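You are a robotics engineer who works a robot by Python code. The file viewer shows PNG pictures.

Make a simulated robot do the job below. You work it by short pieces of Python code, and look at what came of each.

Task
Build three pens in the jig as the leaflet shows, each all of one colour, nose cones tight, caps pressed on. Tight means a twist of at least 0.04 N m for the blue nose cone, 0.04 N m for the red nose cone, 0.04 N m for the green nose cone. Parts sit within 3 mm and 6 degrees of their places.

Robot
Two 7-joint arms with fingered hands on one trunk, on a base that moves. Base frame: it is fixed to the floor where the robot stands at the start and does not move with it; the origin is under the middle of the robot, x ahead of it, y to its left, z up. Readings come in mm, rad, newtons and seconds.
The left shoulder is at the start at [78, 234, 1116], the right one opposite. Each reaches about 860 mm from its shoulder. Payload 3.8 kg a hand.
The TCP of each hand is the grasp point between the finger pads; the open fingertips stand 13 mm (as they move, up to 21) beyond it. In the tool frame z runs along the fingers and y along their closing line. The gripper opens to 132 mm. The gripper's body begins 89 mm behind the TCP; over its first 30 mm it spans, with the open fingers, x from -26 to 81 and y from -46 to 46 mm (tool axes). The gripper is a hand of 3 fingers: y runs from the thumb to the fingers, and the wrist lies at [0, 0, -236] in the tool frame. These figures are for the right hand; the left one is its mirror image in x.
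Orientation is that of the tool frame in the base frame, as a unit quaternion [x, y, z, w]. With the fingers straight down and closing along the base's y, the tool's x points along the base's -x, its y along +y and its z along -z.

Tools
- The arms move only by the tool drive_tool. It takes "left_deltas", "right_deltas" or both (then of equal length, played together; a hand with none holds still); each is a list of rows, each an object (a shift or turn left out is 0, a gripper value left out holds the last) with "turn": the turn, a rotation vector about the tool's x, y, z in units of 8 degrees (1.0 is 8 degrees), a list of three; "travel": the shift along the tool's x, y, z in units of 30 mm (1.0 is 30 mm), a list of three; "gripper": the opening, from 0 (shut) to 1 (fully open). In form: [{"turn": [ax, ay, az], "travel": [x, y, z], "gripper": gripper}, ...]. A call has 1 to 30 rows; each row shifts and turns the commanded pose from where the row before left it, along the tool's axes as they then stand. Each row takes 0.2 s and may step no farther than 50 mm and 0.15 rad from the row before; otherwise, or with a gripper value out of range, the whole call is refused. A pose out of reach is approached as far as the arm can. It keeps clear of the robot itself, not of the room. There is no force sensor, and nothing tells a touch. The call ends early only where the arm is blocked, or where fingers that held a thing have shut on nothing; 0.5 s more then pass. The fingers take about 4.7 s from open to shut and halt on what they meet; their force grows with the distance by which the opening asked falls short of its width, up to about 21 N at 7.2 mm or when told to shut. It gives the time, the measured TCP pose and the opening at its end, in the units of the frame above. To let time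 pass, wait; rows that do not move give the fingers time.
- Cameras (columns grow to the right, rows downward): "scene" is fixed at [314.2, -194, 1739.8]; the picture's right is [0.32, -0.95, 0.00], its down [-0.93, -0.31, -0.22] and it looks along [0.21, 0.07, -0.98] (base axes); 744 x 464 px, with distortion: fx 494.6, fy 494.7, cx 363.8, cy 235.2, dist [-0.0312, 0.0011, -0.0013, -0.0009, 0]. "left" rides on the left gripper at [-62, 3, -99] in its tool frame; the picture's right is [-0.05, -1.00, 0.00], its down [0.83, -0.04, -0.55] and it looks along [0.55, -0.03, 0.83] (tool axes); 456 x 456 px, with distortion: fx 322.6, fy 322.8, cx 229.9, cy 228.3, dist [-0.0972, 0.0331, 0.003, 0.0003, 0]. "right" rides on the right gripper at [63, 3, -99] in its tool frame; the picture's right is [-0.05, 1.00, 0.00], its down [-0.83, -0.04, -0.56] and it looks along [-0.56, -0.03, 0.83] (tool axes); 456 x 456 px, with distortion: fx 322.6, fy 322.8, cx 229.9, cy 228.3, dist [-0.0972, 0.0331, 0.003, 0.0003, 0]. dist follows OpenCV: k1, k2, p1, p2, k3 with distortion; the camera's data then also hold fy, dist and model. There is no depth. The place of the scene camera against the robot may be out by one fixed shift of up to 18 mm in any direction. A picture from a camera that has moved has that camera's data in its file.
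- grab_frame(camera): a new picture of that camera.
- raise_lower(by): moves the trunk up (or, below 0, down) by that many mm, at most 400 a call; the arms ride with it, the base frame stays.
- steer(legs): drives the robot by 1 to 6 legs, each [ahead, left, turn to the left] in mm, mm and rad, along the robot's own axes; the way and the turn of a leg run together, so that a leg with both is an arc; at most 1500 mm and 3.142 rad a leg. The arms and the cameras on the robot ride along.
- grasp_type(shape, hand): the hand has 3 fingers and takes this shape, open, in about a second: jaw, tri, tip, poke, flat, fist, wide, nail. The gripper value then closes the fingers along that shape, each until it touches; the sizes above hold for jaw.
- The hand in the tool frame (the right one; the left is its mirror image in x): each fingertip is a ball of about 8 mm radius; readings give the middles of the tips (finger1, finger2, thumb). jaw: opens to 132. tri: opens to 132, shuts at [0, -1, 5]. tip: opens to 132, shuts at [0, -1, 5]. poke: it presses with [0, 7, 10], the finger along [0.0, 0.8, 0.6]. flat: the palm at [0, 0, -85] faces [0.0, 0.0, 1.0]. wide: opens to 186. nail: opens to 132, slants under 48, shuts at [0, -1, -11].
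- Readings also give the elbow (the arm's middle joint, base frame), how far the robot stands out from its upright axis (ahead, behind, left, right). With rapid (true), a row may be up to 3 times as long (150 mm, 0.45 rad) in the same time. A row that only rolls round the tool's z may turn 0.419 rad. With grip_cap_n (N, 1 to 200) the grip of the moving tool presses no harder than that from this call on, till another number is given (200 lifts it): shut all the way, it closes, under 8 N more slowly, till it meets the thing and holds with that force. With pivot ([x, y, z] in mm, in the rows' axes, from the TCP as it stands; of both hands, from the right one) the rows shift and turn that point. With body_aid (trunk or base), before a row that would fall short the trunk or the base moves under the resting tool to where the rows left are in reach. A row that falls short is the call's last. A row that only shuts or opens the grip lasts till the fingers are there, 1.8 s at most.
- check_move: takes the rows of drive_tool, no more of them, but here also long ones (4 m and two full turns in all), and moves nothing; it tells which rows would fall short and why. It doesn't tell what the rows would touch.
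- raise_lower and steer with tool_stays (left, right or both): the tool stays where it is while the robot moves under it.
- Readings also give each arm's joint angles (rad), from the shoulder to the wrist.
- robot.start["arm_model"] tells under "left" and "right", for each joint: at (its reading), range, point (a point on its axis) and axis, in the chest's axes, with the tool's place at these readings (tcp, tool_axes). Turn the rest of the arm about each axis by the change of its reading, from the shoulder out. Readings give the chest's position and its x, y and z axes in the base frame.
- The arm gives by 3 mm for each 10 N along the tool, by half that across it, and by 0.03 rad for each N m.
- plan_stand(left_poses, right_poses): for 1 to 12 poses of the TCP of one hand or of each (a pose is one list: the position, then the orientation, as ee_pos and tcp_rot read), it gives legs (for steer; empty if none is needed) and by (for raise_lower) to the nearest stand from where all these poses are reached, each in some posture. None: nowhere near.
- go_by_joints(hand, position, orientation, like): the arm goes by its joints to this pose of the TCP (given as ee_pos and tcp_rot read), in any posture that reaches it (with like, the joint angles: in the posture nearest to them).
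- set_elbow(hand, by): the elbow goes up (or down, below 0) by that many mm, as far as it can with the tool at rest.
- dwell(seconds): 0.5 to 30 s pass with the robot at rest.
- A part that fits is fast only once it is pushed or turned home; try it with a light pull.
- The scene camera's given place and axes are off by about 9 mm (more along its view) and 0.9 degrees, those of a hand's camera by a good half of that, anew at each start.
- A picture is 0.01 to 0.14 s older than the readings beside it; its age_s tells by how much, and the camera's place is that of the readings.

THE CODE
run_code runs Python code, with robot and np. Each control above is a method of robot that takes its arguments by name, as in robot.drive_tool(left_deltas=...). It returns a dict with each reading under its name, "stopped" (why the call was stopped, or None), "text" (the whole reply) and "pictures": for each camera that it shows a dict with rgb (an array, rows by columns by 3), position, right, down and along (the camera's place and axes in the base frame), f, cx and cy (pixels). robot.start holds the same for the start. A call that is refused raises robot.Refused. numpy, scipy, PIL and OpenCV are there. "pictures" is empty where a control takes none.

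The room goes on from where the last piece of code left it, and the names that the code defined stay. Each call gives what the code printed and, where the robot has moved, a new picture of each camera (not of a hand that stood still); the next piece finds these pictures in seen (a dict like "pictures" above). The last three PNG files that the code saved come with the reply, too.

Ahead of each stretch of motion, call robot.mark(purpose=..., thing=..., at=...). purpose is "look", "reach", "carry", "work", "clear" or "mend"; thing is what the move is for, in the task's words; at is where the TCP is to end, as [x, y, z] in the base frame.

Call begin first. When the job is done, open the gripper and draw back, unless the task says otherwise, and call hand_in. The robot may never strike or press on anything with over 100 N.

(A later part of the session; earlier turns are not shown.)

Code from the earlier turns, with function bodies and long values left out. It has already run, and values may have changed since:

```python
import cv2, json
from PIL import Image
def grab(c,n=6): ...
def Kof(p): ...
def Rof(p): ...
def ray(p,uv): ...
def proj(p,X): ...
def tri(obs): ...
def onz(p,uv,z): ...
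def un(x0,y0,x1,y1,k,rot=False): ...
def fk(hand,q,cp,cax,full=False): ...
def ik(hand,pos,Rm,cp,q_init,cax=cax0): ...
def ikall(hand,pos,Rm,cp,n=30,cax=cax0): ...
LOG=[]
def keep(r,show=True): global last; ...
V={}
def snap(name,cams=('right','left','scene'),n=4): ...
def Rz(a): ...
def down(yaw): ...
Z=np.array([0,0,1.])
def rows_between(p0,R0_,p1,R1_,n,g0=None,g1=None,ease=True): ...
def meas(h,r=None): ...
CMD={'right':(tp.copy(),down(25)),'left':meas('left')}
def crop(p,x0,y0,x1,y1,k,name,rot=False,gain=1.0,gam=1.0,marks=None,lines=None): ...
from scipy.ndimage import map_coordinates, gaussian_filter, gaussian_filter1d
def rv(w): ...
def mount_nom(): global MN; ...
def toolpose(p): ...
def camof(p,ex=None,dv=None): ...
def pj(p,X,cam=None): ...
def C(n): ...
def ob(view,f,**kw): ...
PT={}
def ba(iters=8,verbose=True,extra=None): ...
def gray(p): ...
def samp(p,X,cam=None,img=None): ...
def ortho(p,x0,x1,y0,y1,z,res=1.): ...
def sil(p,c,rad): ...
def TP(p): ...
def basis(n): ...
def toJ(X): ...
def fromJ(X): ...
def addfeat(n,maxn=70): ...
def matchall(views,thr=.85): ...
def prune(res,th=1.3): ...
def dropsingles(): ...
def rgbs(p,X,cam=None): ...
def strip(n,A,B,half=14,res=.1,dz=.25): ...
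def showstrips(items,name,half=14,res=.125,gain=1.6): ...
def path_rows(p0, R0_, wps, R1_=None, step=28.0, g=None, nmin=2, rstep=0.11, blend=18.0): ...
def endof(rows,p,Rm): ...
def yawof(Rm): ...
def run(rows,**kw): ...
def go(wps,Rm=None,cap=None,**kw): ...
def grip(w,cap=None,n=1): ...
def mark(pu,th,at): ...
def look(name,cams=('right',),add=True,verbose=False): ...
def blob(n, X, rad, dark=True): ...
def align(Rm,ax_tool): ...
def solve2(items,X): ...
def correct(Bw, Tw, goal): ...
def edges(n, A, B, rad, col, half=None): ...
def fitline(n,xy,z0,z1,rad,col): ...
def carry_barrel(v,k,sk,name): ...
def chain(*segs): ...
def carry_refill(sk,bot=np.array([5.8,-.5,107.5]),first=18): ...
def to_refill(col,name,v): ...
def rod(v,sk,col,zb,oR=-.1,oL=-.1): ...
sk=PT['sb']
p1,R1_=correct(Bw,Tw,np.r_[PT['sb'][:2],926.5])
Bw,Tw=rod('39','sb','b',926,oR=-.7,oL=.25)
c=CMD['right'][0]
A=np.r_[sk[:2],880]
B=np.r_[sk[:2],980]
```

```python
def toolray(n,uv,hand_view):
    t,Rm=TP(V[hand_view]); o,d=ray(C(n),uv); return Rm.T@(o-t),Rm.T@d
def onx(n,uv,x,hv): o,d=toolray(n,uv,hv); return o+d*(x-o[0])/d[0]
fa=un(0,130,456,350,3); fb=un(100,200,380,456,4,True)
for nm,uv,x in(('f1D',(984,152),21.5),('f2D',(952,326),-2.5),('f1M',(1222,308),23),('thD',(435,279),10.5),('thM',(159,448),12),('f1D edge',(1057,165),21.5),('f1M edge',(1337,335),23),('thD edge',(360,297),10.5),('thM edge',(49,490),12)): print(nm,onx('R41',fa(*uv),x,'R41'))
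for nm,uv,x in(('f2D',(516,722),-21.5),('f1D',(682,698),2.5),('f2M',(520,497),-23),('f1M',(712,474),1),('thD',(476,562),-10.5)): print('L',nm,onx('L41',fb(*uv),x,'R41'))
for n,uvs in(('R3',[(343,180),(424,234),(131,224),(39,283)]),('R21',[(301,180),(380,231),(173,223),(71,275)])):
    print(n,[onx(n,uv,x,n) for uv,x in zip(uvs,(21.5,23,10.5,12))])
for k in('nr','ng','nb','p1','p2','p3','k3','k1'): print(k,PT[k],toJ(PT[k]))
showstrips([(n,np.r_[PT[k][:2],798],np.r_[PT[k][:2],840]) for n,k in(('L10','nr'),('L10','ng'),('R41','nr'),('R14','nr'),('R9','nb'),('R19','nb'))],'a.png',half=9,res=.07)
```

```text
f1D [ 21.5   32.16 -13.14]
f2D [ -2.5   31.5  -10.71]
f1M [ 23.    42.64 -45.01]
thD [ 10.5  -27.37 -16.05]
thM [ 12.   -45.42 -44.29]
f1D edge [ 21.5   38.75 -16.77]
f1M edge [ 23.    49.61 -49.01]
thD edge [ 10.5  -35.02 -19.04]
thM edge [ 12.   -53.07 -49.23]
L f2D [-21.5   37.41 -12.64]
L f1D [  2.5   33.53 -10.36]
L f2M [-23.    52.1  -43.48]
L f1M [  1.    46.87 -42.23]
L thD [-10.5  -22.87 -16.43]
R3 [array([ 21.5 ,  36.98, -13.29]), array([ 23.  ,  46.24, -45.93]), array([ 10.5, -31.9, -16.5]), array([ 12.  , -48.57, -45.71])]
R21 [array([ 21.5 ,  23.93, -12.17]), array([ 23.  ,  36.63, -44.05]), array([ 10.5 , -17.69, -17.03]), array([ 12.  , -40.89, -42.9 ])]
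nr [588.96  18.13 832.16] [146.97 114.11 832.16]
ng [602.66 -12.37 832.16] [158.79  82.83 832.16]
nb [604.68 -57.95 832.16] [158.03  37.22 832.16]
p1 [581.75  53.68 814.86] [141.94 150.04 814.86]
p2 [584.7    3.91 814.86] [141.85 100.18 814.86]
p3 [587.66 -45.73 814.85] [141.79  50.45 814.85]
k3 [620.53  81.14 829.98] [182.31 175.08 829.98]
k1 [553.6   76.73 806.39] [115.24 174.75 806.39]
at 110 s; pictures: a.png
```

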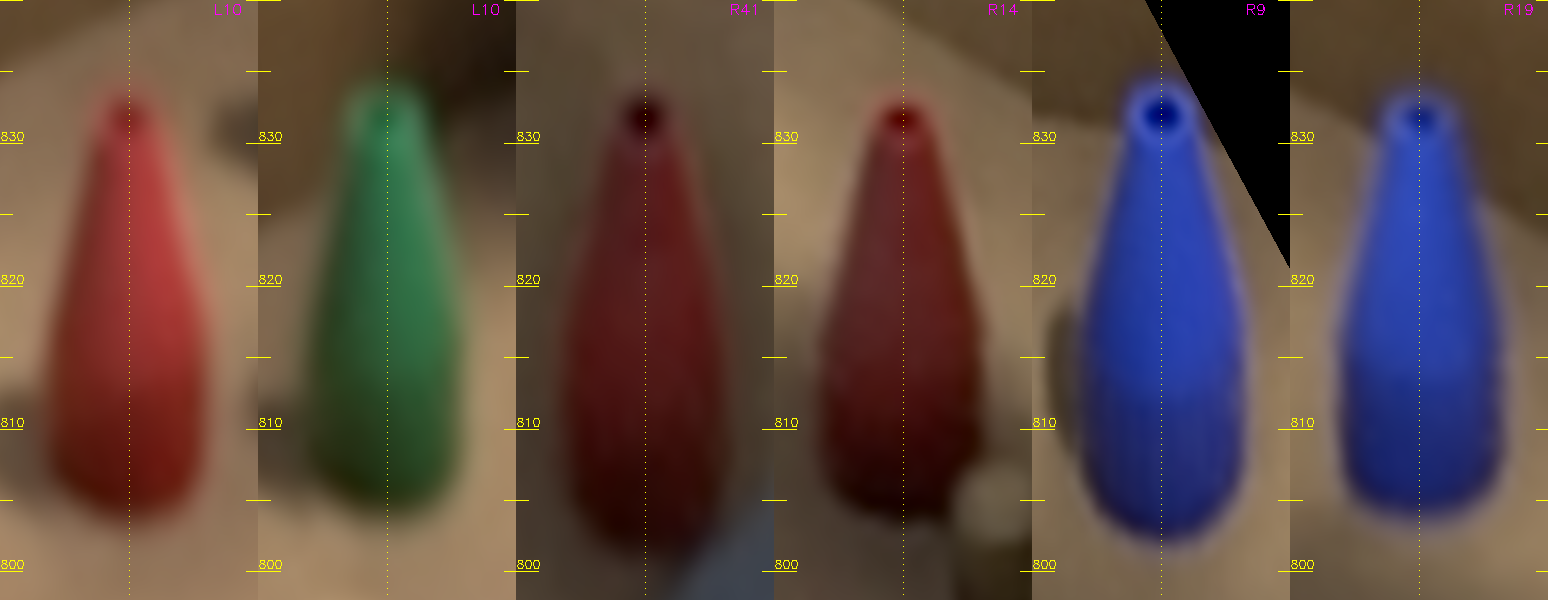

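```python
def fingerballs(y1,y2,yt):
    B=[]
    for x,y in((12,y1),(-12,y2)):
        T=np.array([x,y,4.8]);D=np.array([x,y+15.5,-12.5]);M=np.array([x,31+.72*y,-45])
        B+=[(*(T+(D-T)*u),8+1.5*u) for u in np.linspace(0,1,7)]+[(*(D+(M-D)*u),10+2*u) for u in np.linspace(0,1,7)]
    T=np.array([0,-yt,3.8]);D=np.array([0,-yt-9.5,-16.5]);M=np.array([0,-37.5-.48*yt,-44])
    B+=[(*(T+(D-T)*u),9+1.5*u) for u in np.linspace(0,1,7)]+[(*(D+(M-D)*u),11+2*u) for u in np.linspace(0,1,7)]
    return np.array(B)
def dcyl(Pw,c,rad,top):
    dr=np.linalg.norm(Pw[:,:2]-c[:2],axis=1)-rad; dz=Pw[:,2]-top
    return np.where((dr>0)&(dz>0),np.hypot(dr,dz),np.maximum(dr,dz))
def clear(k,yaw,side,others):
    Rm=down(yaw); t=np.r_[PT[k][:2],820]-Rm@[6.2*side,0,0]; out={}
    B=np.vstack([fingerballs(16,16,17),fingerballs(*((11,4) if side>0 else (4,11)),12)]); Pw=B[:,:3]@Rm.T+t; r_=B[:,3]
    for p in('p1','p2','p3'): out[p]=(dcyl(Pw,PT[p],3.3,815)-r_).min()
    for o in others: out[o]=min((dcyl(Pw,PT[o],rad,top)-r_).min() for rad,top in((5.7,818),(4.5,824),(2.5,832)))
    dx=182.3-toJ(Pw)[:,0]; dz=Pw[:,2]-830; out['step']=(np.where((dx>0)&(dz>0),np.hypot(dx,dz),np.maximum(dx,dz))-r_).min()
    m=min(out,key=out.get); return round(float(out[m]),1),m
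for k,oth in(('nb',['ng','nr']),('ng',['nr']),('nr',[])):
    for side in(1,-1):
        print(k,side,[(y,)+clear(k,y,side,oth) for y in range(0,360,10) if clear(k,y,side,oth)[0]>.5])
```

```text
nb 1 [(170, 0.8, 'p3')]
nb -1 []
ng 1 [(160, 2.5, 'p2')]
ng -1 []
nr 1 [(10, 0.7, 'p2'), (20, 2.8, 'p2'), (30, 4.1, 'p1'), (40, 1.0, 'p1'), (190, 0.6, 'p2')]
nr -1 [(140, 0.6, 'p2')]
at 110 s; pictures: none, as the robot has not moved
```

```python
def cone_R(yaw,side,lean):
    pin=np.array([12.*side,23,0]); pin/=np.linalg.norm(pin); perp=np.cross(Z,pin)
    # cone axis in the tool: square to the pinch line (finger tip 1.2 mm beyond the thumb's), leaned about it
    ax=Z-pin*0.045+perp*np.tan(np.radians(lean)); ax/=np.linalg.norm(ax)
    return align(down(yaw),ax),ax
def clear(k,yaw,side,others,lean=0,op=14.,zc=816.):
    Rm,ax=cone_R(yaw,side,lean); t=np.r_[PT[k][:2],zc]-Rm@[6.2*side,0,4.3]; out={}
    B=np.vstack([fingerballs(8+op/2,8+op/2,9+op/2),fingerballs(*((11,5) if side>0 else (5,11)),12)]); Pw=B[:,:3]@Rm.T+t; r_=B[:,3]
    for p in('p1','p2','p3'): out[p]=(dcyl(Pw,PT[p],3.2,815)-r_).min()
    for o in others: out[o]=min((dcyl(Pw,PT[o],rad,top)-r_).min() for rad,top in((5.7,818),(4.5,824),(2.5,832)))-1
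    dx=182.3-toJ(Pw)[:,0]; dz=Pw[:,2]-830; out['step']=(np.where((dx>0)&(dz>0),np.hypot(dx,dz),np.maximum(dx,dz))-r_).min()
    m=min(out,key=out.get); return round(float(out[m]),1),m,round(float((Pw[:,2]-r_).min()-806.2),1)
for k,oth in(('nb',['ng','nr']),('nb',[]),('ng',['nb','nr']),('ng',['nb']),('nr',['ng']),('nr',[])):
    for side in(1,-1):
        print(k,oth,side,[(ln,)+max((clear(k,y,side,oth,ln)+(y,) for y in range(0,360,3))) for ln in(-10,-5,0,5,10)])
```

```text
nb ['ng', 'nr'] 1 [(-10, 1.8, 'p3', 0.2, 165), (-5, 1.5, 'p3', 0.4, 165), (0, 1.3, 'p3', 0.5, 168), (5, 1.3, 'p3', -0.5, 168), (10, 1.3, 'p3', -2.5, 168)]
nb ['ng', 'nr'] -1 [(-10, 0.5, 'p3', -2.5, 39), (-5, 0.8, 'p3', -0.5, 39), (0, 1.2, 'p3', 0.5, 36), (5, 1.8, 'p3', 0.4, 36), (10, 1.5, 'step', 0.2, 36)]
nb [] 1 [(-10, 1.8, 'p3', 0.2, 165), (-5, 1.5, 'p3', 0.4, 165), (0, 1.3, 'p3', 0.5, 168), (5, 1.3, 'p3', -0.5, 168), (10, 1.3, 'p3', -2.5, 168)]
nb [] -1 [(-10, 0.5, 'p3', -2.5, 39), (-5, 0.8, 'p3', -0.5, 39), (0, 1.2, 'p3', 0.5, 36), (5, 1.8, 'p3', 0.4, 36), (10, 1.5, 'step', 0.2, 36)]
ng ['nb', 'nr'] 1 [(-10, 2.9, 'nr', 0.2, 159), (-5, 2.7, 'nr', 0.4, 159), (0, 2.3, 'p2', 0.5, 156), (5, 2.3, 'p2', -0.5, 156), (10, 1.4, 'p2', -2.5, 153)]
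ng ['nb', 'nr'] -1 [(-10, -1.3, 'step', -2.5, 168), (-5, -0.6, 'step', -0.5, 168), (0, -0.5, 'step', 0.5, 165), (5, -0.2, 'step', 0.4, 165), (10, -0.1, 'step', 0.2, 165)]
ng ['nb'] 1 [(-10, 3.7, 'nb', 0.2, 159), (-5, 3.4, 'p2', 0.4, 159), (0, 3.3, 'p2', 0.5, 159), (5, 3.6, 'nb', -0.5, 162), (10, 3.8, 'p2', -2.5, 162)]
ng ['nb'] -1 [(-10, 1.5, 'p2', -2.5, 33), (-5, 2.1, 'p2', -0.5, 33), (0, 2.6, 'p2', 0.5, 33), (5, 3.1, 'p2', 0.4, 33), (10, 3.3, 'p2', 0.2, 30)]
nr ['ng'] 1 [(-10, 2.5, 'step', 0.2, 48), (-5, 3.2, 'p1', 0.4, 45), (0, 2.3, 'ng', 0.5, 39), (5, 1.9, 'p1', -0.5, 36), (10, 2.0, 'ng', -2.5, 30)]
nr ['ng'] -1 [(-10, 0.1, 'p1', -2.5, 315), (-5, 0.3, 'step', -0.5, 315), (0, 0.5, 'p2', 0.5, 318), (5, 0.5, 'p2', 0.4, 318), (10, 0.4, 'p2', 0.2, 318)]
nr [] 1 [(-10, 6.1, 'p2', 0.2, 36), (-5, 5.5, 'p2', 0.4, 33), (0, 4.9, 'p2', 0.5, 30), (5, 4.4, 'p2', -0.5, 27), (10, 3.9, 'p1', -2.5, 27)]
nr [] -1 [(-10, 0.4, 'p2', -2.5, 141), (-5, 0.6, 'p2', -0.5, 138), (0, 0.8, 'p2', 0.5, 138), (5, 1.1, 'p2', 0.4, 138), (10, 1.2, 'p2', 0.2, 138)]
at 110 s; pictures: none, as the robot has not moved
```

```python
CG=np.array([6.1,.3,4.3])
c=CMD['right'][0]; go(np.r_[c[:2],964],g=15,step=14)
Rn,axn=cone_R(158,1,-2); tgt=np.r_[PT['ng'][:2],816.3]-Rn@CG
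mark('reach','green nose cone',tgt)
rows=chain(([np.r_[c[:2]+[12,0],970],np.r_[c[:2]+[70,5],970],np.r_[tgt[:2],900],tgt+[0,0,24]],Rn,dict(step=20,blend=35,rstep=.105)))
print(len(rows),robot.check_move(right_deltas=rows)['text']); run(rows)
look('42',('right','left'),verbose=False); t,Rm=TP(V['R42']); uv,X,rad=blob('R42',PT['ng'],1.3); print(X-PT['ng'],rad,'cmd err',t-CMD['right'][0])
showstrips([(n,np.r_[PT[k][:2],798],np.r_[PT[k][:2],860]) for n,k in(('R42','ng'),('L42','ng'))],'a.png',half=25,res=.08)
```

```text
t 110.5 stop None cmd [447.97 -32.19 964.  ] err [1.23 0.69 1.8 ] rot [ 1.92 -1.57 -0.36] w 14.6 q [2.334, 1.213, -1.667, 2.136, -1.129, 1.347, 2.152]
20 every row is in reach
right fingertips at the last pose, as now bent (base frame): [[604.0, -28.0, 841.0], [582.0, -19.0, 841.0], [604.0, 5.0, 841.0]]
t 115.0 stop None cmd [597.25  -9.6  844.64] err [1.65 0.5  0.96] rot [ 0.86 -0.82 -0.61] w 14.5 q [1.981, 0.855, -1.593, 1.534, -1.417, 1.372, -0.108]
R42 n 13 tcp [598.92  -8.82 845.54] z [-29.18 -47.45] yaw 157.9 dv [-0.12 -0.34 -0.12 -0.47 -0.51 -0.24]
L42 n 45 tcp [411.23  61.65 958.01] z [ 133.84 -368.93] yaw 110.0 dv [ 0.22  0.03 -0.27  1.37  0.28 -0.12]
EXr [ 2.81  0.84 -6.92  3.03 -8.32 -1.16] tz 800.27
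[0.46 0.15 0.  ] 1.2897842069056518 cmd err [1.67 0.79 0.9 ]
at 115 s; pictures: scene, right, a.png
```

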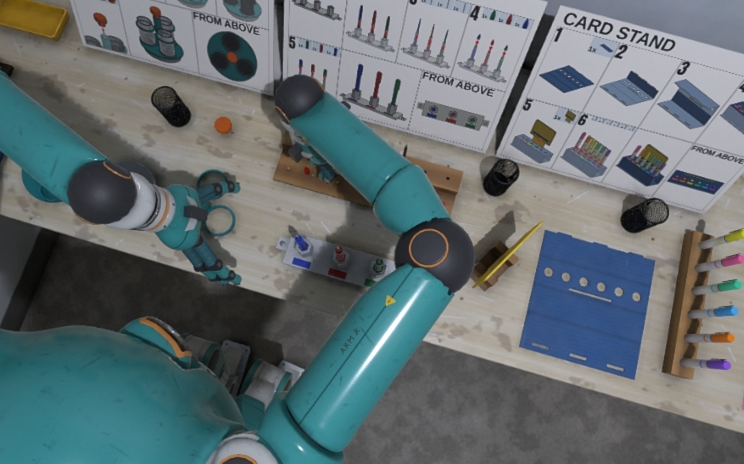

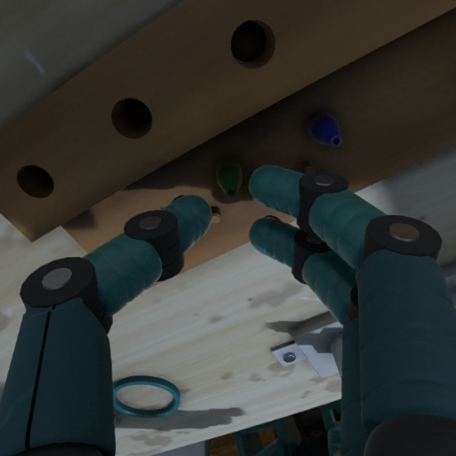

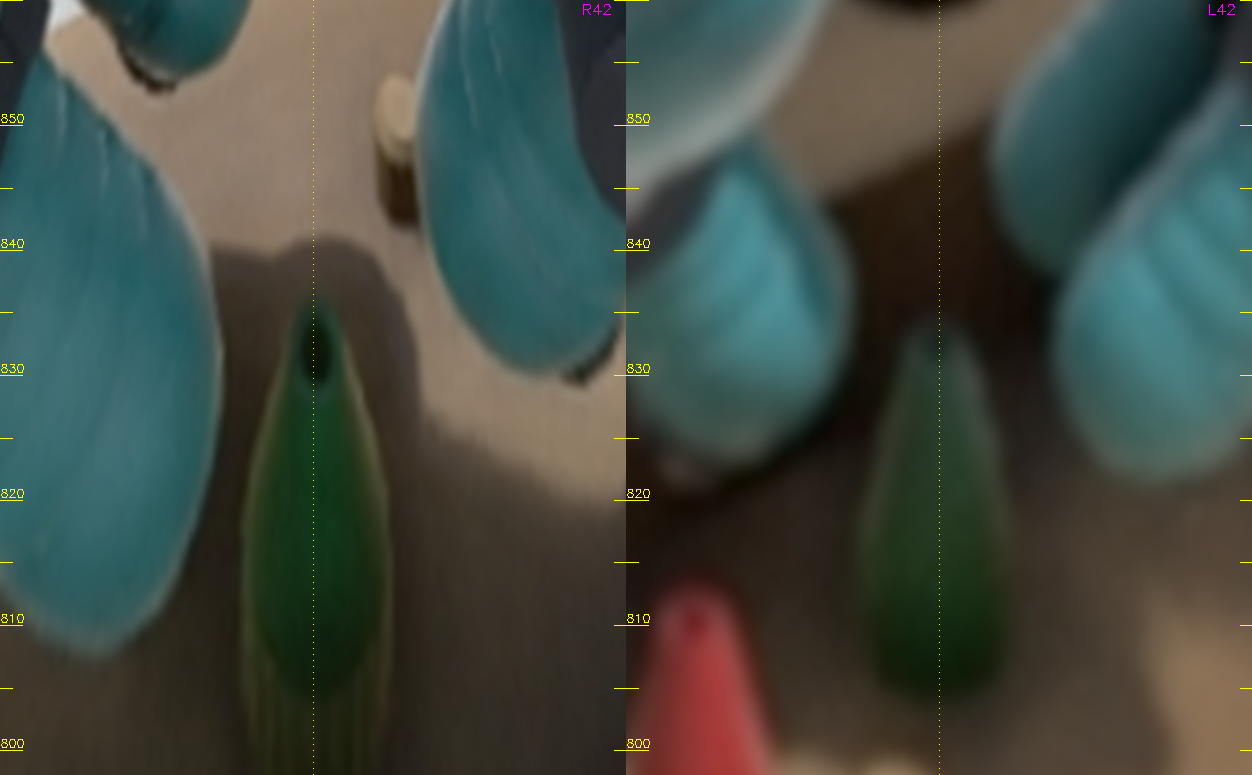

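```python
go([tgt+[-.9,-.5,19],tgt+[-.9,-.5,0]],step=5)
look('43',('right','left'),add=False); t,Rm=TP(V['R43']); uv,X,rad=blob('R43',PT['ng'],1.3); print(X-PT['ng'],rad,'cmd err',t-CMD['right'][0],'in tool',Rm.T@(X-[0,0,16]-t),last['right_fingertips'])
showstrips([(n,np.r_[PT[k][:2],798],np.r_[PT[k][:2],860]) for n,k in(('R43','ng'),('L43','ng'))],'a.png',half=25,res=.08)
```

```text
t 116.2 stop None cmd [596.35 -10.1  820.64] err [2.25 0.4  3.36] rot [ 0.84 -0.87 -2.57] w 14.4 q [1.944, 0.843, -1.606, 1.529, -1.447, 1.337, -0.105]
R43 n 9 tcp [598.51  -9.92 823.25] z [-28.67 -45.88] yaw 157.85 dv [-0.17 -0.4  -0.18 -0.28 -0.61  0.38]
L43 n 44 tcp [411.13  61.69 958.12] z [ 134.07 -368.9 ] yaw 110.0 dv [ 0.2   0.02 -0.29  1.34  0.21  0.  ]
EXr [ 2.7   0.96 -7.21  3.14 -8.3  -1.24] tz 800.6
[0.18 0.33 0.  ] 1.7494815815371385 cmd err [2.16 0.19 2.61] in tool [ 4.61 -0.18  6.29] [[12.5, 16.1, 3.9], [-12.0, 15.5, 5.2], [0.0, -15.7, 4.1]]
at 116 s; pictures: scene, right, a.png
```

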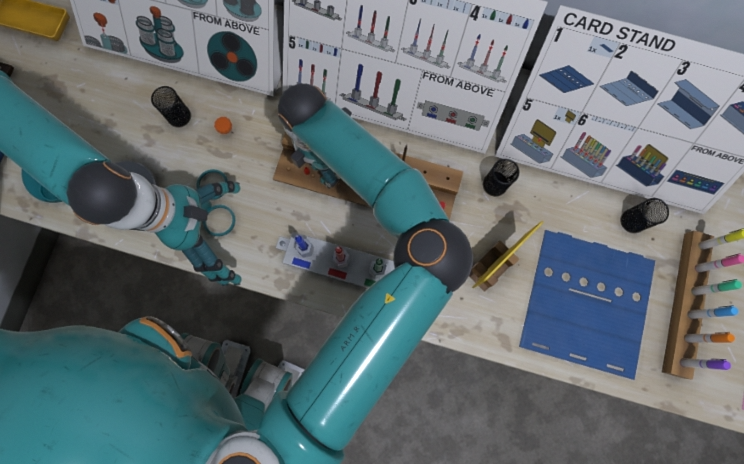

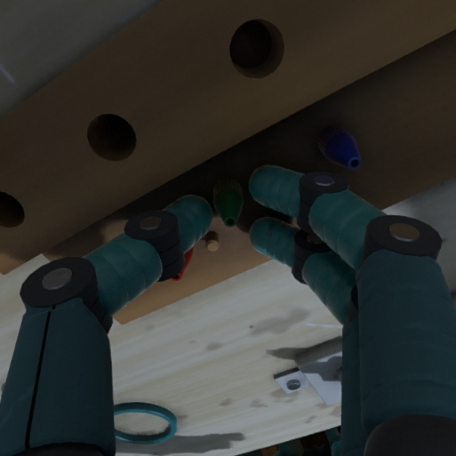

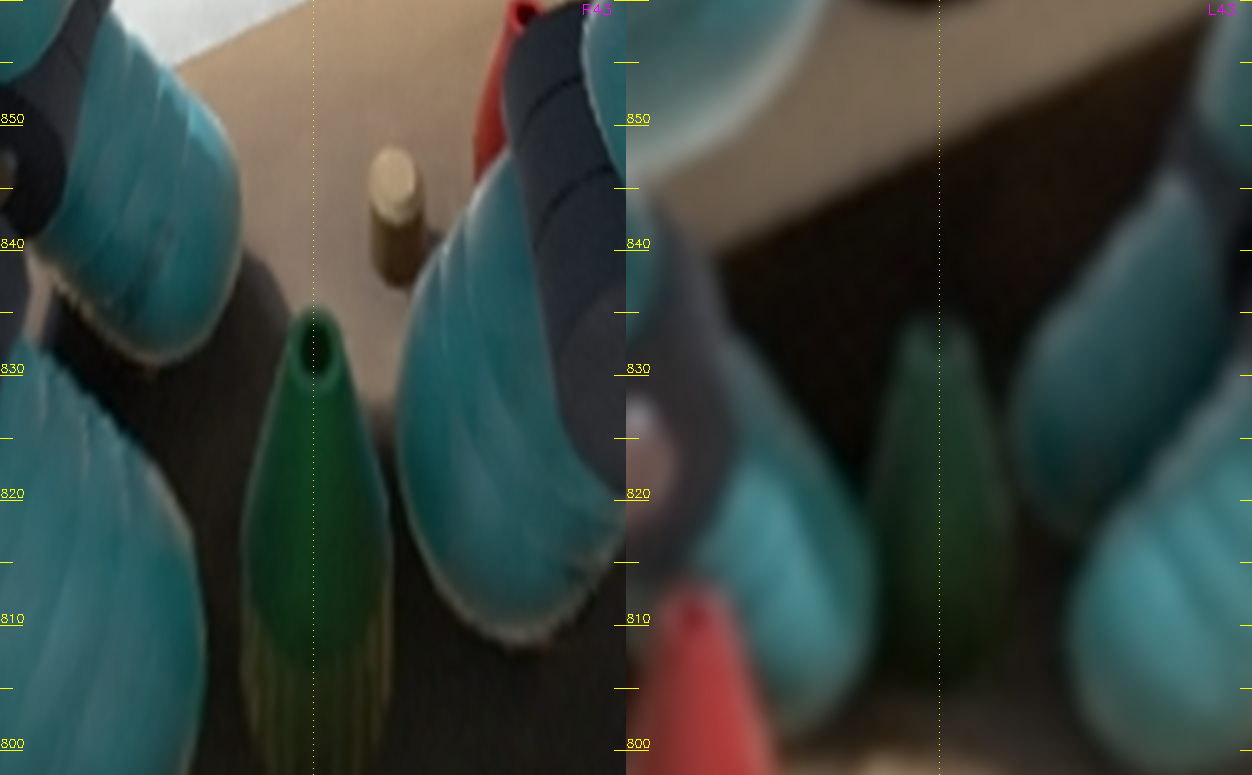

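```python
for L_ in LOG[-12:]:
    if 'cmd' in L_: print(L_['chest position'],L_['trunk travel left (down, up)'],np.array(L_['right_ee_pos'])-L_['cmd'][0],fk('right',L_['right_joint angles'],np.array(L_['chest position']),L_['chest axes'])[0]-L_['cmd'][0])
def shift(a,b,x0,y0,x1,y1):
    f=lambda n:(gaussian_filter(gray(V[n]),.7)-gaussian_filter(gray(V[n]),3)).astype(np.float32)
    m=cv2.matchTemplate(f(b)[y0-12:y1+12,x0-12:x1+12],f(a)[y0:y1,x0:x1],cv2.TM_CCOEFF_NORMED); i,j=np.unravel_index(m[1:-1,1:-1].argmax(),(23,23)); i+=1;j+=1
    return np.array([j-12-(m[i,j+1]-m[i,j-1])/2/(m[i,j+1]+m[i,j-1]-2*m[i,j]),i-12-(m[i+1,j]-m[i-1,j])/2/(m[i+1,j]+m[i-1,j]-2*m[i,j]),m[i,j]])
for nm,b in(('f1',(298,168,350,215)),('th',(125,208,185,270)),('f2',(292,232,325,280))): print(nm,shift('R42','R43',*b))
p=V['L43']; t,Rm=TP(V['R43']); tips=[t+Rm@np.array(f) for f in([12,15.3,4.8],[-12,15.3,4.8],[0,-16.3,3.8])]; print(np.array(tips),PT['k1'])
crop(p,340,120,440,230,10,'a.png',True,gain=2,gam=.8,lines=[sil(p,x,r_) for x,r_ in zip(tips,(8,8,9))],marks=[pj(p,np.r_[x[:2],PT['k1'][2]]) for x in tips])
p=V['R43']; crop(p,150,130,330,290,6,'b.png',gain=3,gam=.8,lines=[sil(p,x,r_) for x,r_ in zip(tips,(8,8,9))]);
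```

```text
[91.8, 101.0, 1105.1] [-405.0, 77.0] [0.39 1.11 0.1 ] [ 0.03  2.44 -0.31]
[91.8, 101.0, 1105.1] [-405.0, 77.0] [0.73 0.57 0.7 ] [0.38 1.28 0.16]
[91.8, 101.0, 1105.1] [-405.0, 77.0] [ 0.83  0.17 -0.1 ] [ 0.41  1.42 -0.6 ]
[91.9, 101.1, 1104.7] [-405.0, 77.0] [0.33 0.66 0.3 ] [ 0.45  1.49 -0.02]
[92.1, 101.0, 1104.7] [-405.0, 77.0] [ 1.53  1.29 -0.31] [ 0.77  1.61 -0.58]
[92.0, 101.0, 1104.7] [-405.0, 77.0] [2.43 1.39 0.69] [ 0.32  1.26 -0.45]
[91.8, 101.2, 1106.4] [-405.0, 77.0] [ 1.13  0.99 -0.2 ] [0.79 1.64 1.11]
[91.7, 101.3, 1106.4] [-405.0, 77.0] [1.43 1.39 0.2 ] [0.61 1.86 1.24]
[91.7, 101.3, 1106.4] [-405.0, 77.0] [1.23 0.69 1.8 ] [0.69 1.27 1.44]
[91.6, 101.3, 1106.9] [-405.0, 77.0] [1.65 0.5  0.96] [0.43 1.74 1.42]
[91.4, 101.3, 1106.9] [-405.0, 77.0] [2.25 0.4  3.36] [0.41 0.71 2.37]
f1 [-0.01 -0.    0.91]
th [0.26 0.36 0.65]
f2 [0.02 0.04 0.99]
[[603.73 -28.81 819.16]
 [581.5  -19.77 819.38]
 [604.52   4.99 818.58]] [553.43  76.95 807.17]
at 116 s; pictures: a.png, b.png
```

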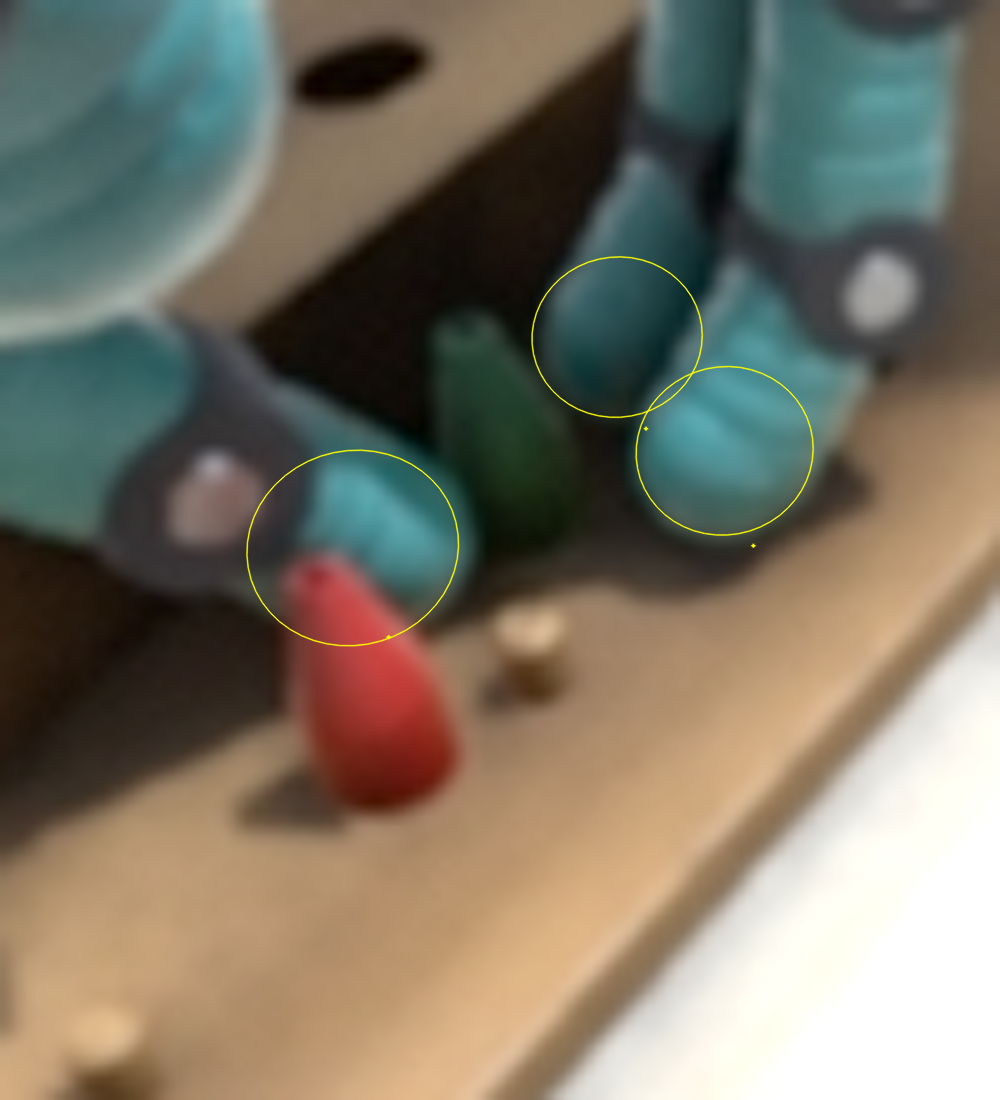

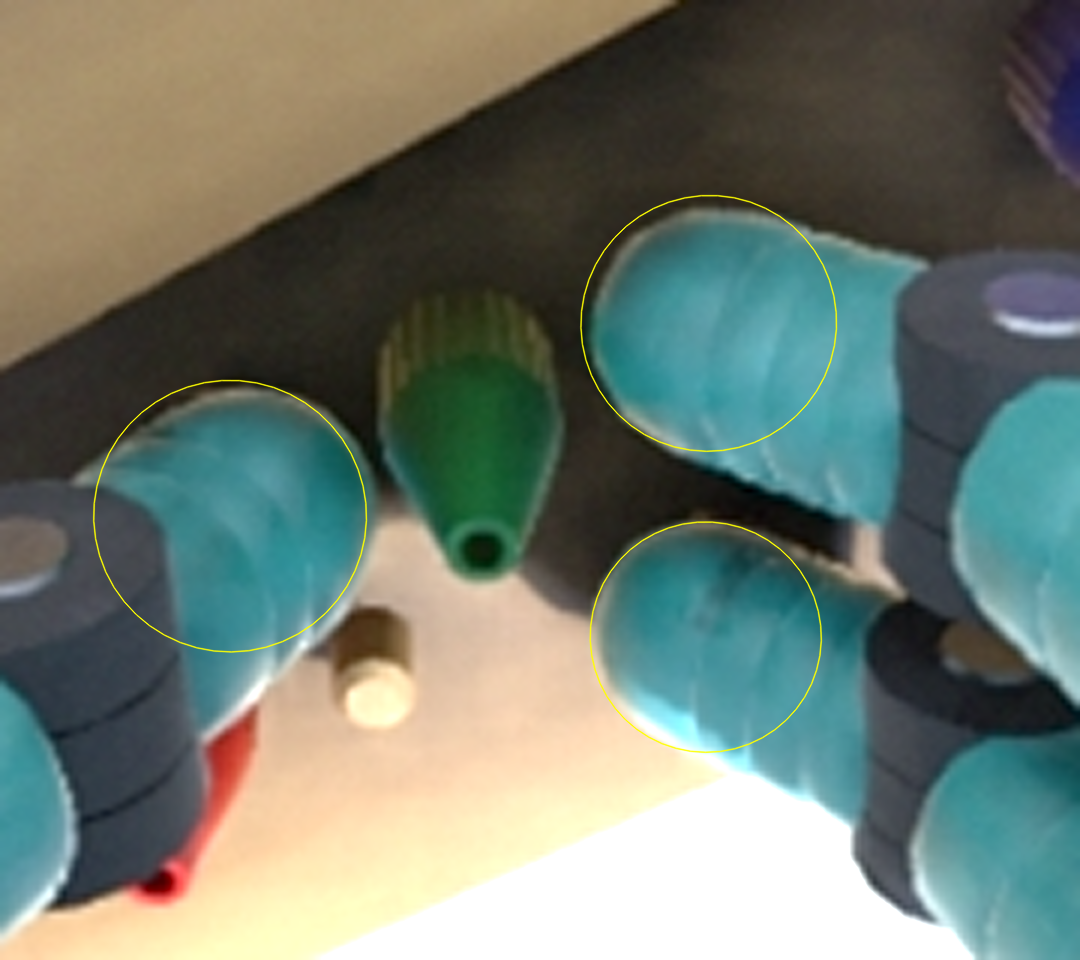

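```python
c,Rc=CMD['right']
go(c+[-1.2,.7,1.3],nmin=2)
grip(0,cap=6,n=3)
look('44',('right','left'),add=False); t,Rm=TP(V['R44']); print('cmd err',t-CMD['right'][0])
showstrips([(n,np.r_[PT[k][:2],798],np.r_[PT[k][:2],860]) for n,k in(('R44','ng'),('L44','ng'))],'a.png',half=25,res=.08,gain=2.5)
```

```text
t 116.8 stop None cmd [595.15  -9.4  821.94] err [0.85 0.1  1.86] rot [ 2.78 -1.31 -4.55] w 13.5 q [1.946, 0.845, -1.606, 1.536, -1.449, 1.337, -0.098]
t 118.3 stop None cmd [595.15  -9.4  821.94] err [0.45 0.3  1.46] rot [ 2.8  -1.25 -2.59] w 2.4 q [1.946, 0.843, -1.606, 1.534, -1.449, 1.337, -0.098]
  tips [[12.3, 11.6, 5.0], [-12.4, 2.9, 2.2], [-0.3, -8.7, 4.2]]
R44 n 8 tcp [596.54  -9.39 823.11] z [-28.87 -47.09] yaw 157.75 dv [ 0.12 -0.14 -0.2  -0.14 -0.41 -0.29]
L44 n 43 tcp [411.15  61.67 958.11] z [ 134.09 -369.12] yaw 110.0 dv [ 0.11  0.04 -0.2   1.08  0.11  0.01]
EXr [ 2.71  1.02 -7.35  3.18 -8.33 -1.21] tz 800.76
cmd err [1.39 0.02 1.17]
at 118 s; pictures: scene, right, a.png
```

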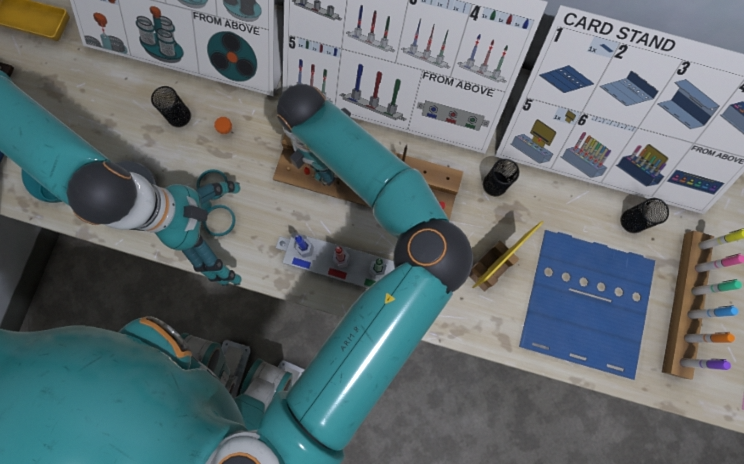

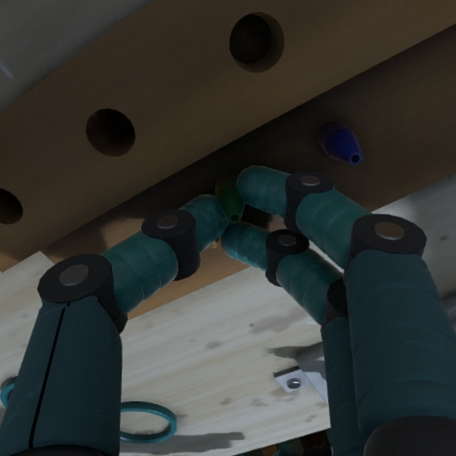

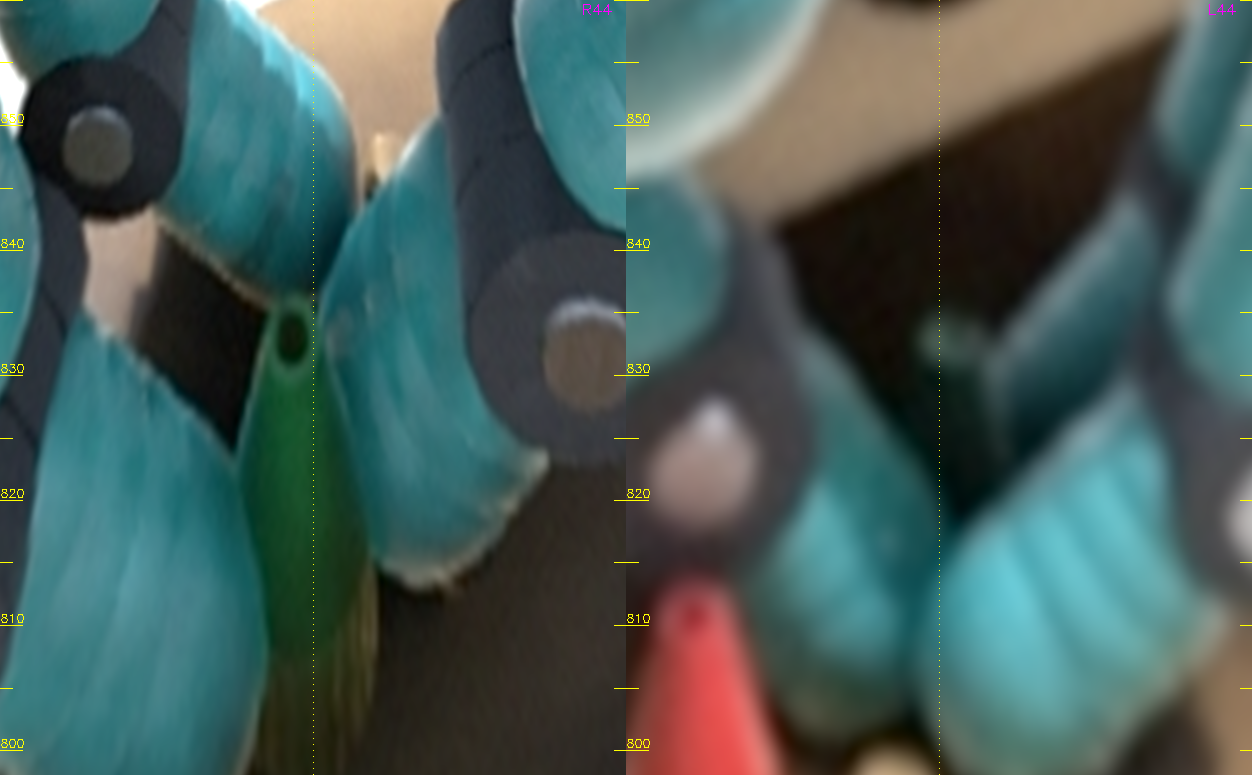

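```python
mark('carry','green nose cone',np.r_[PT['sg'][:2],932])
go(CMD['right'][0]+[0,0,10],step=4)
snap('45',('right','left'))
im=[crop(V[n],185,150,285,260,6,None,gain=3,gam=.8) for n in('R44','R45')]
Image.fromarray(np.hstack(im)).save('a.png'); print(last['right_fingertips'])
```

```text
t 119.3 stop None cmd [595.15  -9.4  831.94] err [2.25 0.8  1.36] rot [ 2.8  -1.25 -2.59] w 2.5 q [1.96, 0.85, -1.597, 1.536, -1.436, 1.354, -0.101]
[[12.3, 11.6, 5.0], [-12.4, 2.9, 2.2], [-0.3, -8.7, 4.2]]
at 119 s; pictures: scene, right, a.png
```

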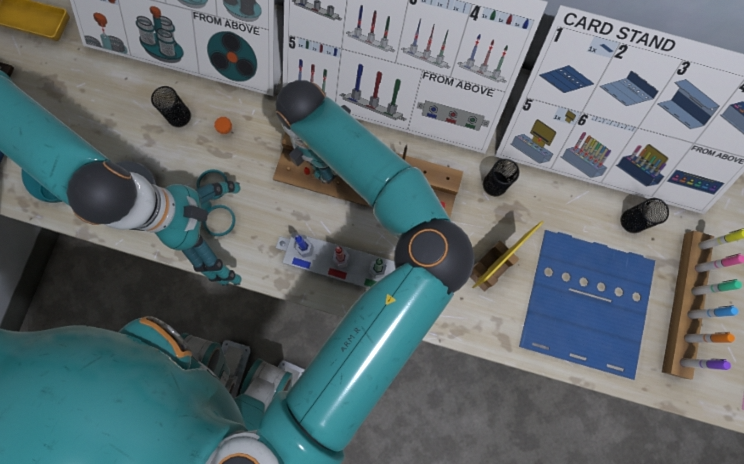

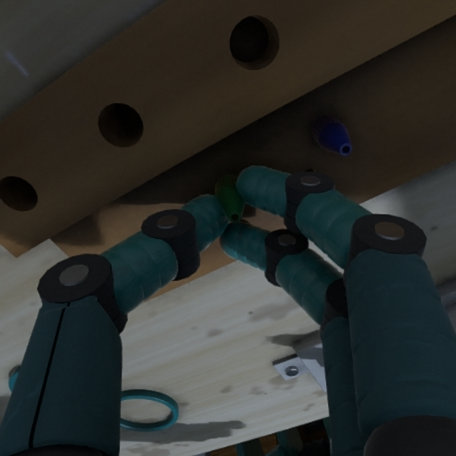

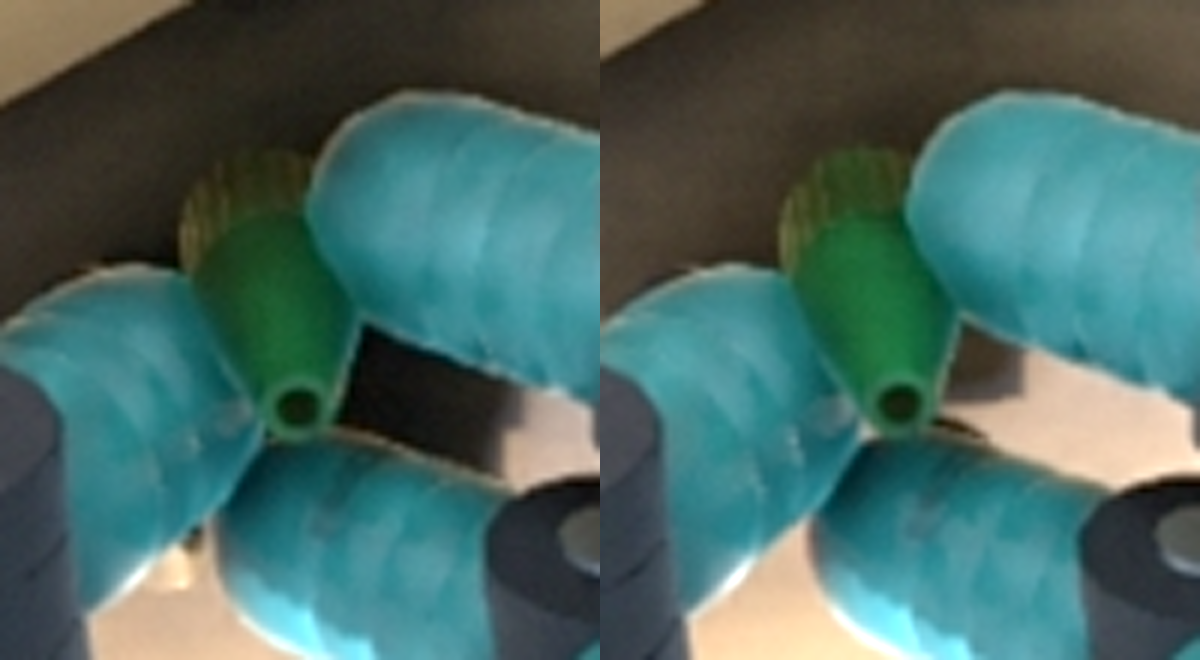

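```python
def carry_cone(sk,yaw,axn,base=np.array([5.6,.6,15.8])):
    c=CMD['right'][0]; Rg=align(down(yaw),axn); tgt=np.r_[PT[sk][:2],952]-Rg@base
    d=(c-tgt)*[1,1,0]; d/=np.linalg.norm(d)
    rows=chain((np.r_[c[:2],868],None,dict(step=12)),([np.r_[c[:2],925],np.r_[(tgt+d*120)[:2],976],np.r_[(tgt+d*12)[:2],976],tgt],Rg,dict(step=20,blend=40)))
    print(len(rows),robot.check_move(right_deltas=rows)['text']); run(rows)
carry_cone('sg',254,axn)
look('46',('right','left')); sk=PT['sg']; A=np.r_[sk[:2],905];B=np.r_[sk[:2],995]
showstrips([('R46',A,B),('L46',A,B)],'a.png',half=20,res=.08)
```

```text
20 every row is in reach
right fingertips at the last pose, as now bent (base frame): [[465.0, -170.0, 964.0], [451.0, -191.0, 965.0], [443.0, -176.0, 964.0]]
t 123.6 stop None cmd [ 450.36 -178.75  967.8 ] err [ 1.24  0.35 -0.1 ] rot [ 4.13  2.56 -1.67] w 2.5 q [1.976, 1.665, -1.319, 2.269, -1.306, 1.529, -1.806]
R46 n 17 tcp [ 450.74 -177.45  968.41] z [ 48.84 -22.26] yaw -106.11 dv [ 0.05  0.13  0.21  0.18 -0.03  0.42]
L46 n 54 tcp [411.11  61.64 958.01] z [ 134.17 -369.18] yaw 110.01 dv [ 0.15  0.   -0.26  0.89 -0.18 -0.39]
EXr [ 2.76  1.03 -7.37  3.19 -8.36 -1.23] tz 800.75
at 124 s; pictures: scene, right, a.png
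```

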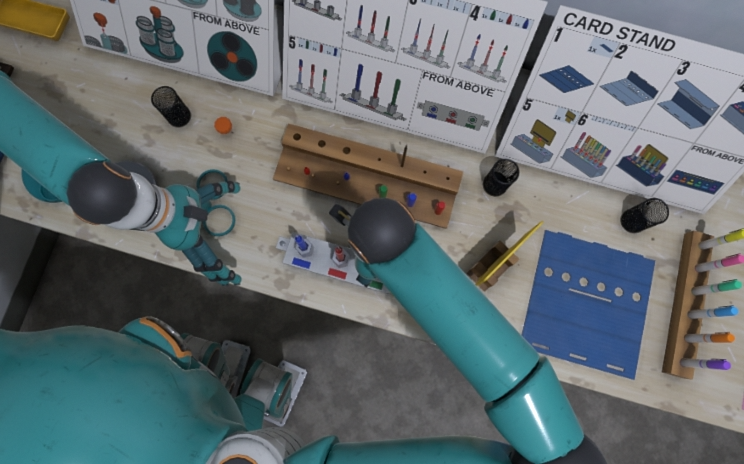

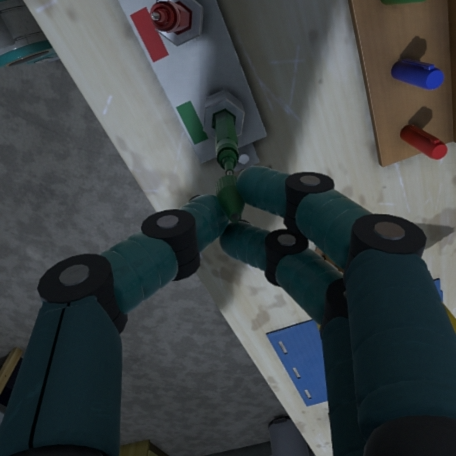

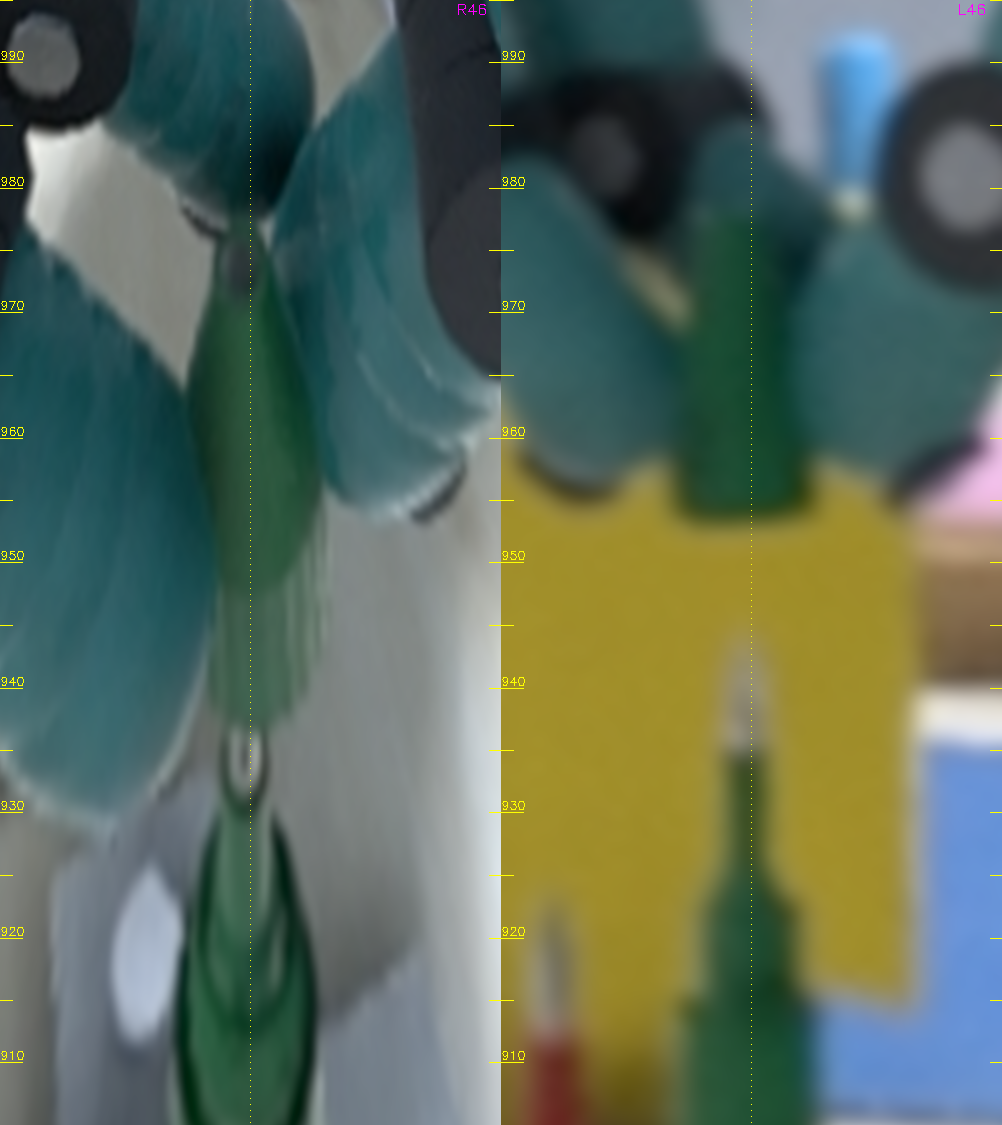

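```python
def circ(c,ax,rad,n=60):
    u=np.cross(ax,[1,0,0]); u/=np.linalg.norm(u); v=np.cross(ax,u); t=np.linspace(0,2*np.pi,n)[:,None]; return c+rad*(np.cos(t)*u+np.sin(t)*v)
CONE=[(0,5.55),(10,5.55),(25.7,2.25),(25.7,1.25)]
def cone_lines(p,Bc,ax,prof=CONE): return [pj(p,circ(Bc+ax*h,ax,r_)) for h,r_ in prof]
def planes(items,z):
    pass
# calibrate the model on the cone as it stood on the board
p=V['R43']; X=onz(C('R43'),un(150,130,330,290,6)(483,550),PT['ng'][2]); L=cone_lines(p,X-Z*25.7,Z)
im0=[crop(p,205,165,255,235,12,None,gain=3,gam=.8,lines=L_) for L_ in(None,L)]
Image.fromarray(np.hstack(im0)).save('a.png')
Tc=onz(C('R46'),un(185,150,285,260,6)(298,404),979.8)
o=camof(V['R46'])[0]; vv=(sk-o)*[1,1,0]; vv/=np.linalg.norm(vv); uu=np.cross(vv,Z)
Bc=np.r_[sk[:2],954.2]-2.2*vv+.3*uu; ax=(Tc-Bc)/np.linalg.norm(Tc-Bc); print(Bc-sk,Tc-sk,ax)
L=cone_lines(V['R46'],Bc,ax)
Image.fromarray(np.hstack([crop(V[n],205,160,255,230,12,None,gain=g_,gam=.8,lines=L) for n,g_ in(('R45',3),('R46',1.8))])).save('b.png')
uv=pj(V['L46'],Bc).astype(int); Image.fromarray(np.hstack([crop(V['L46'],uv[0]-20,uv[1]-40,uv[0]+20,uv[1]+35,12,None,True,gain=1.8,gam=.8,lines=L_) for L_ in(None,cone_lines(V['L46'],Bc,ax))])).save('c.png')
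```

```text
[  0.25   2.21 109.04] [  1.48   3.43 134.64] [0.05 0.05 1.  ]
at 124 s; pictures: a.png, b.png, c.png
```

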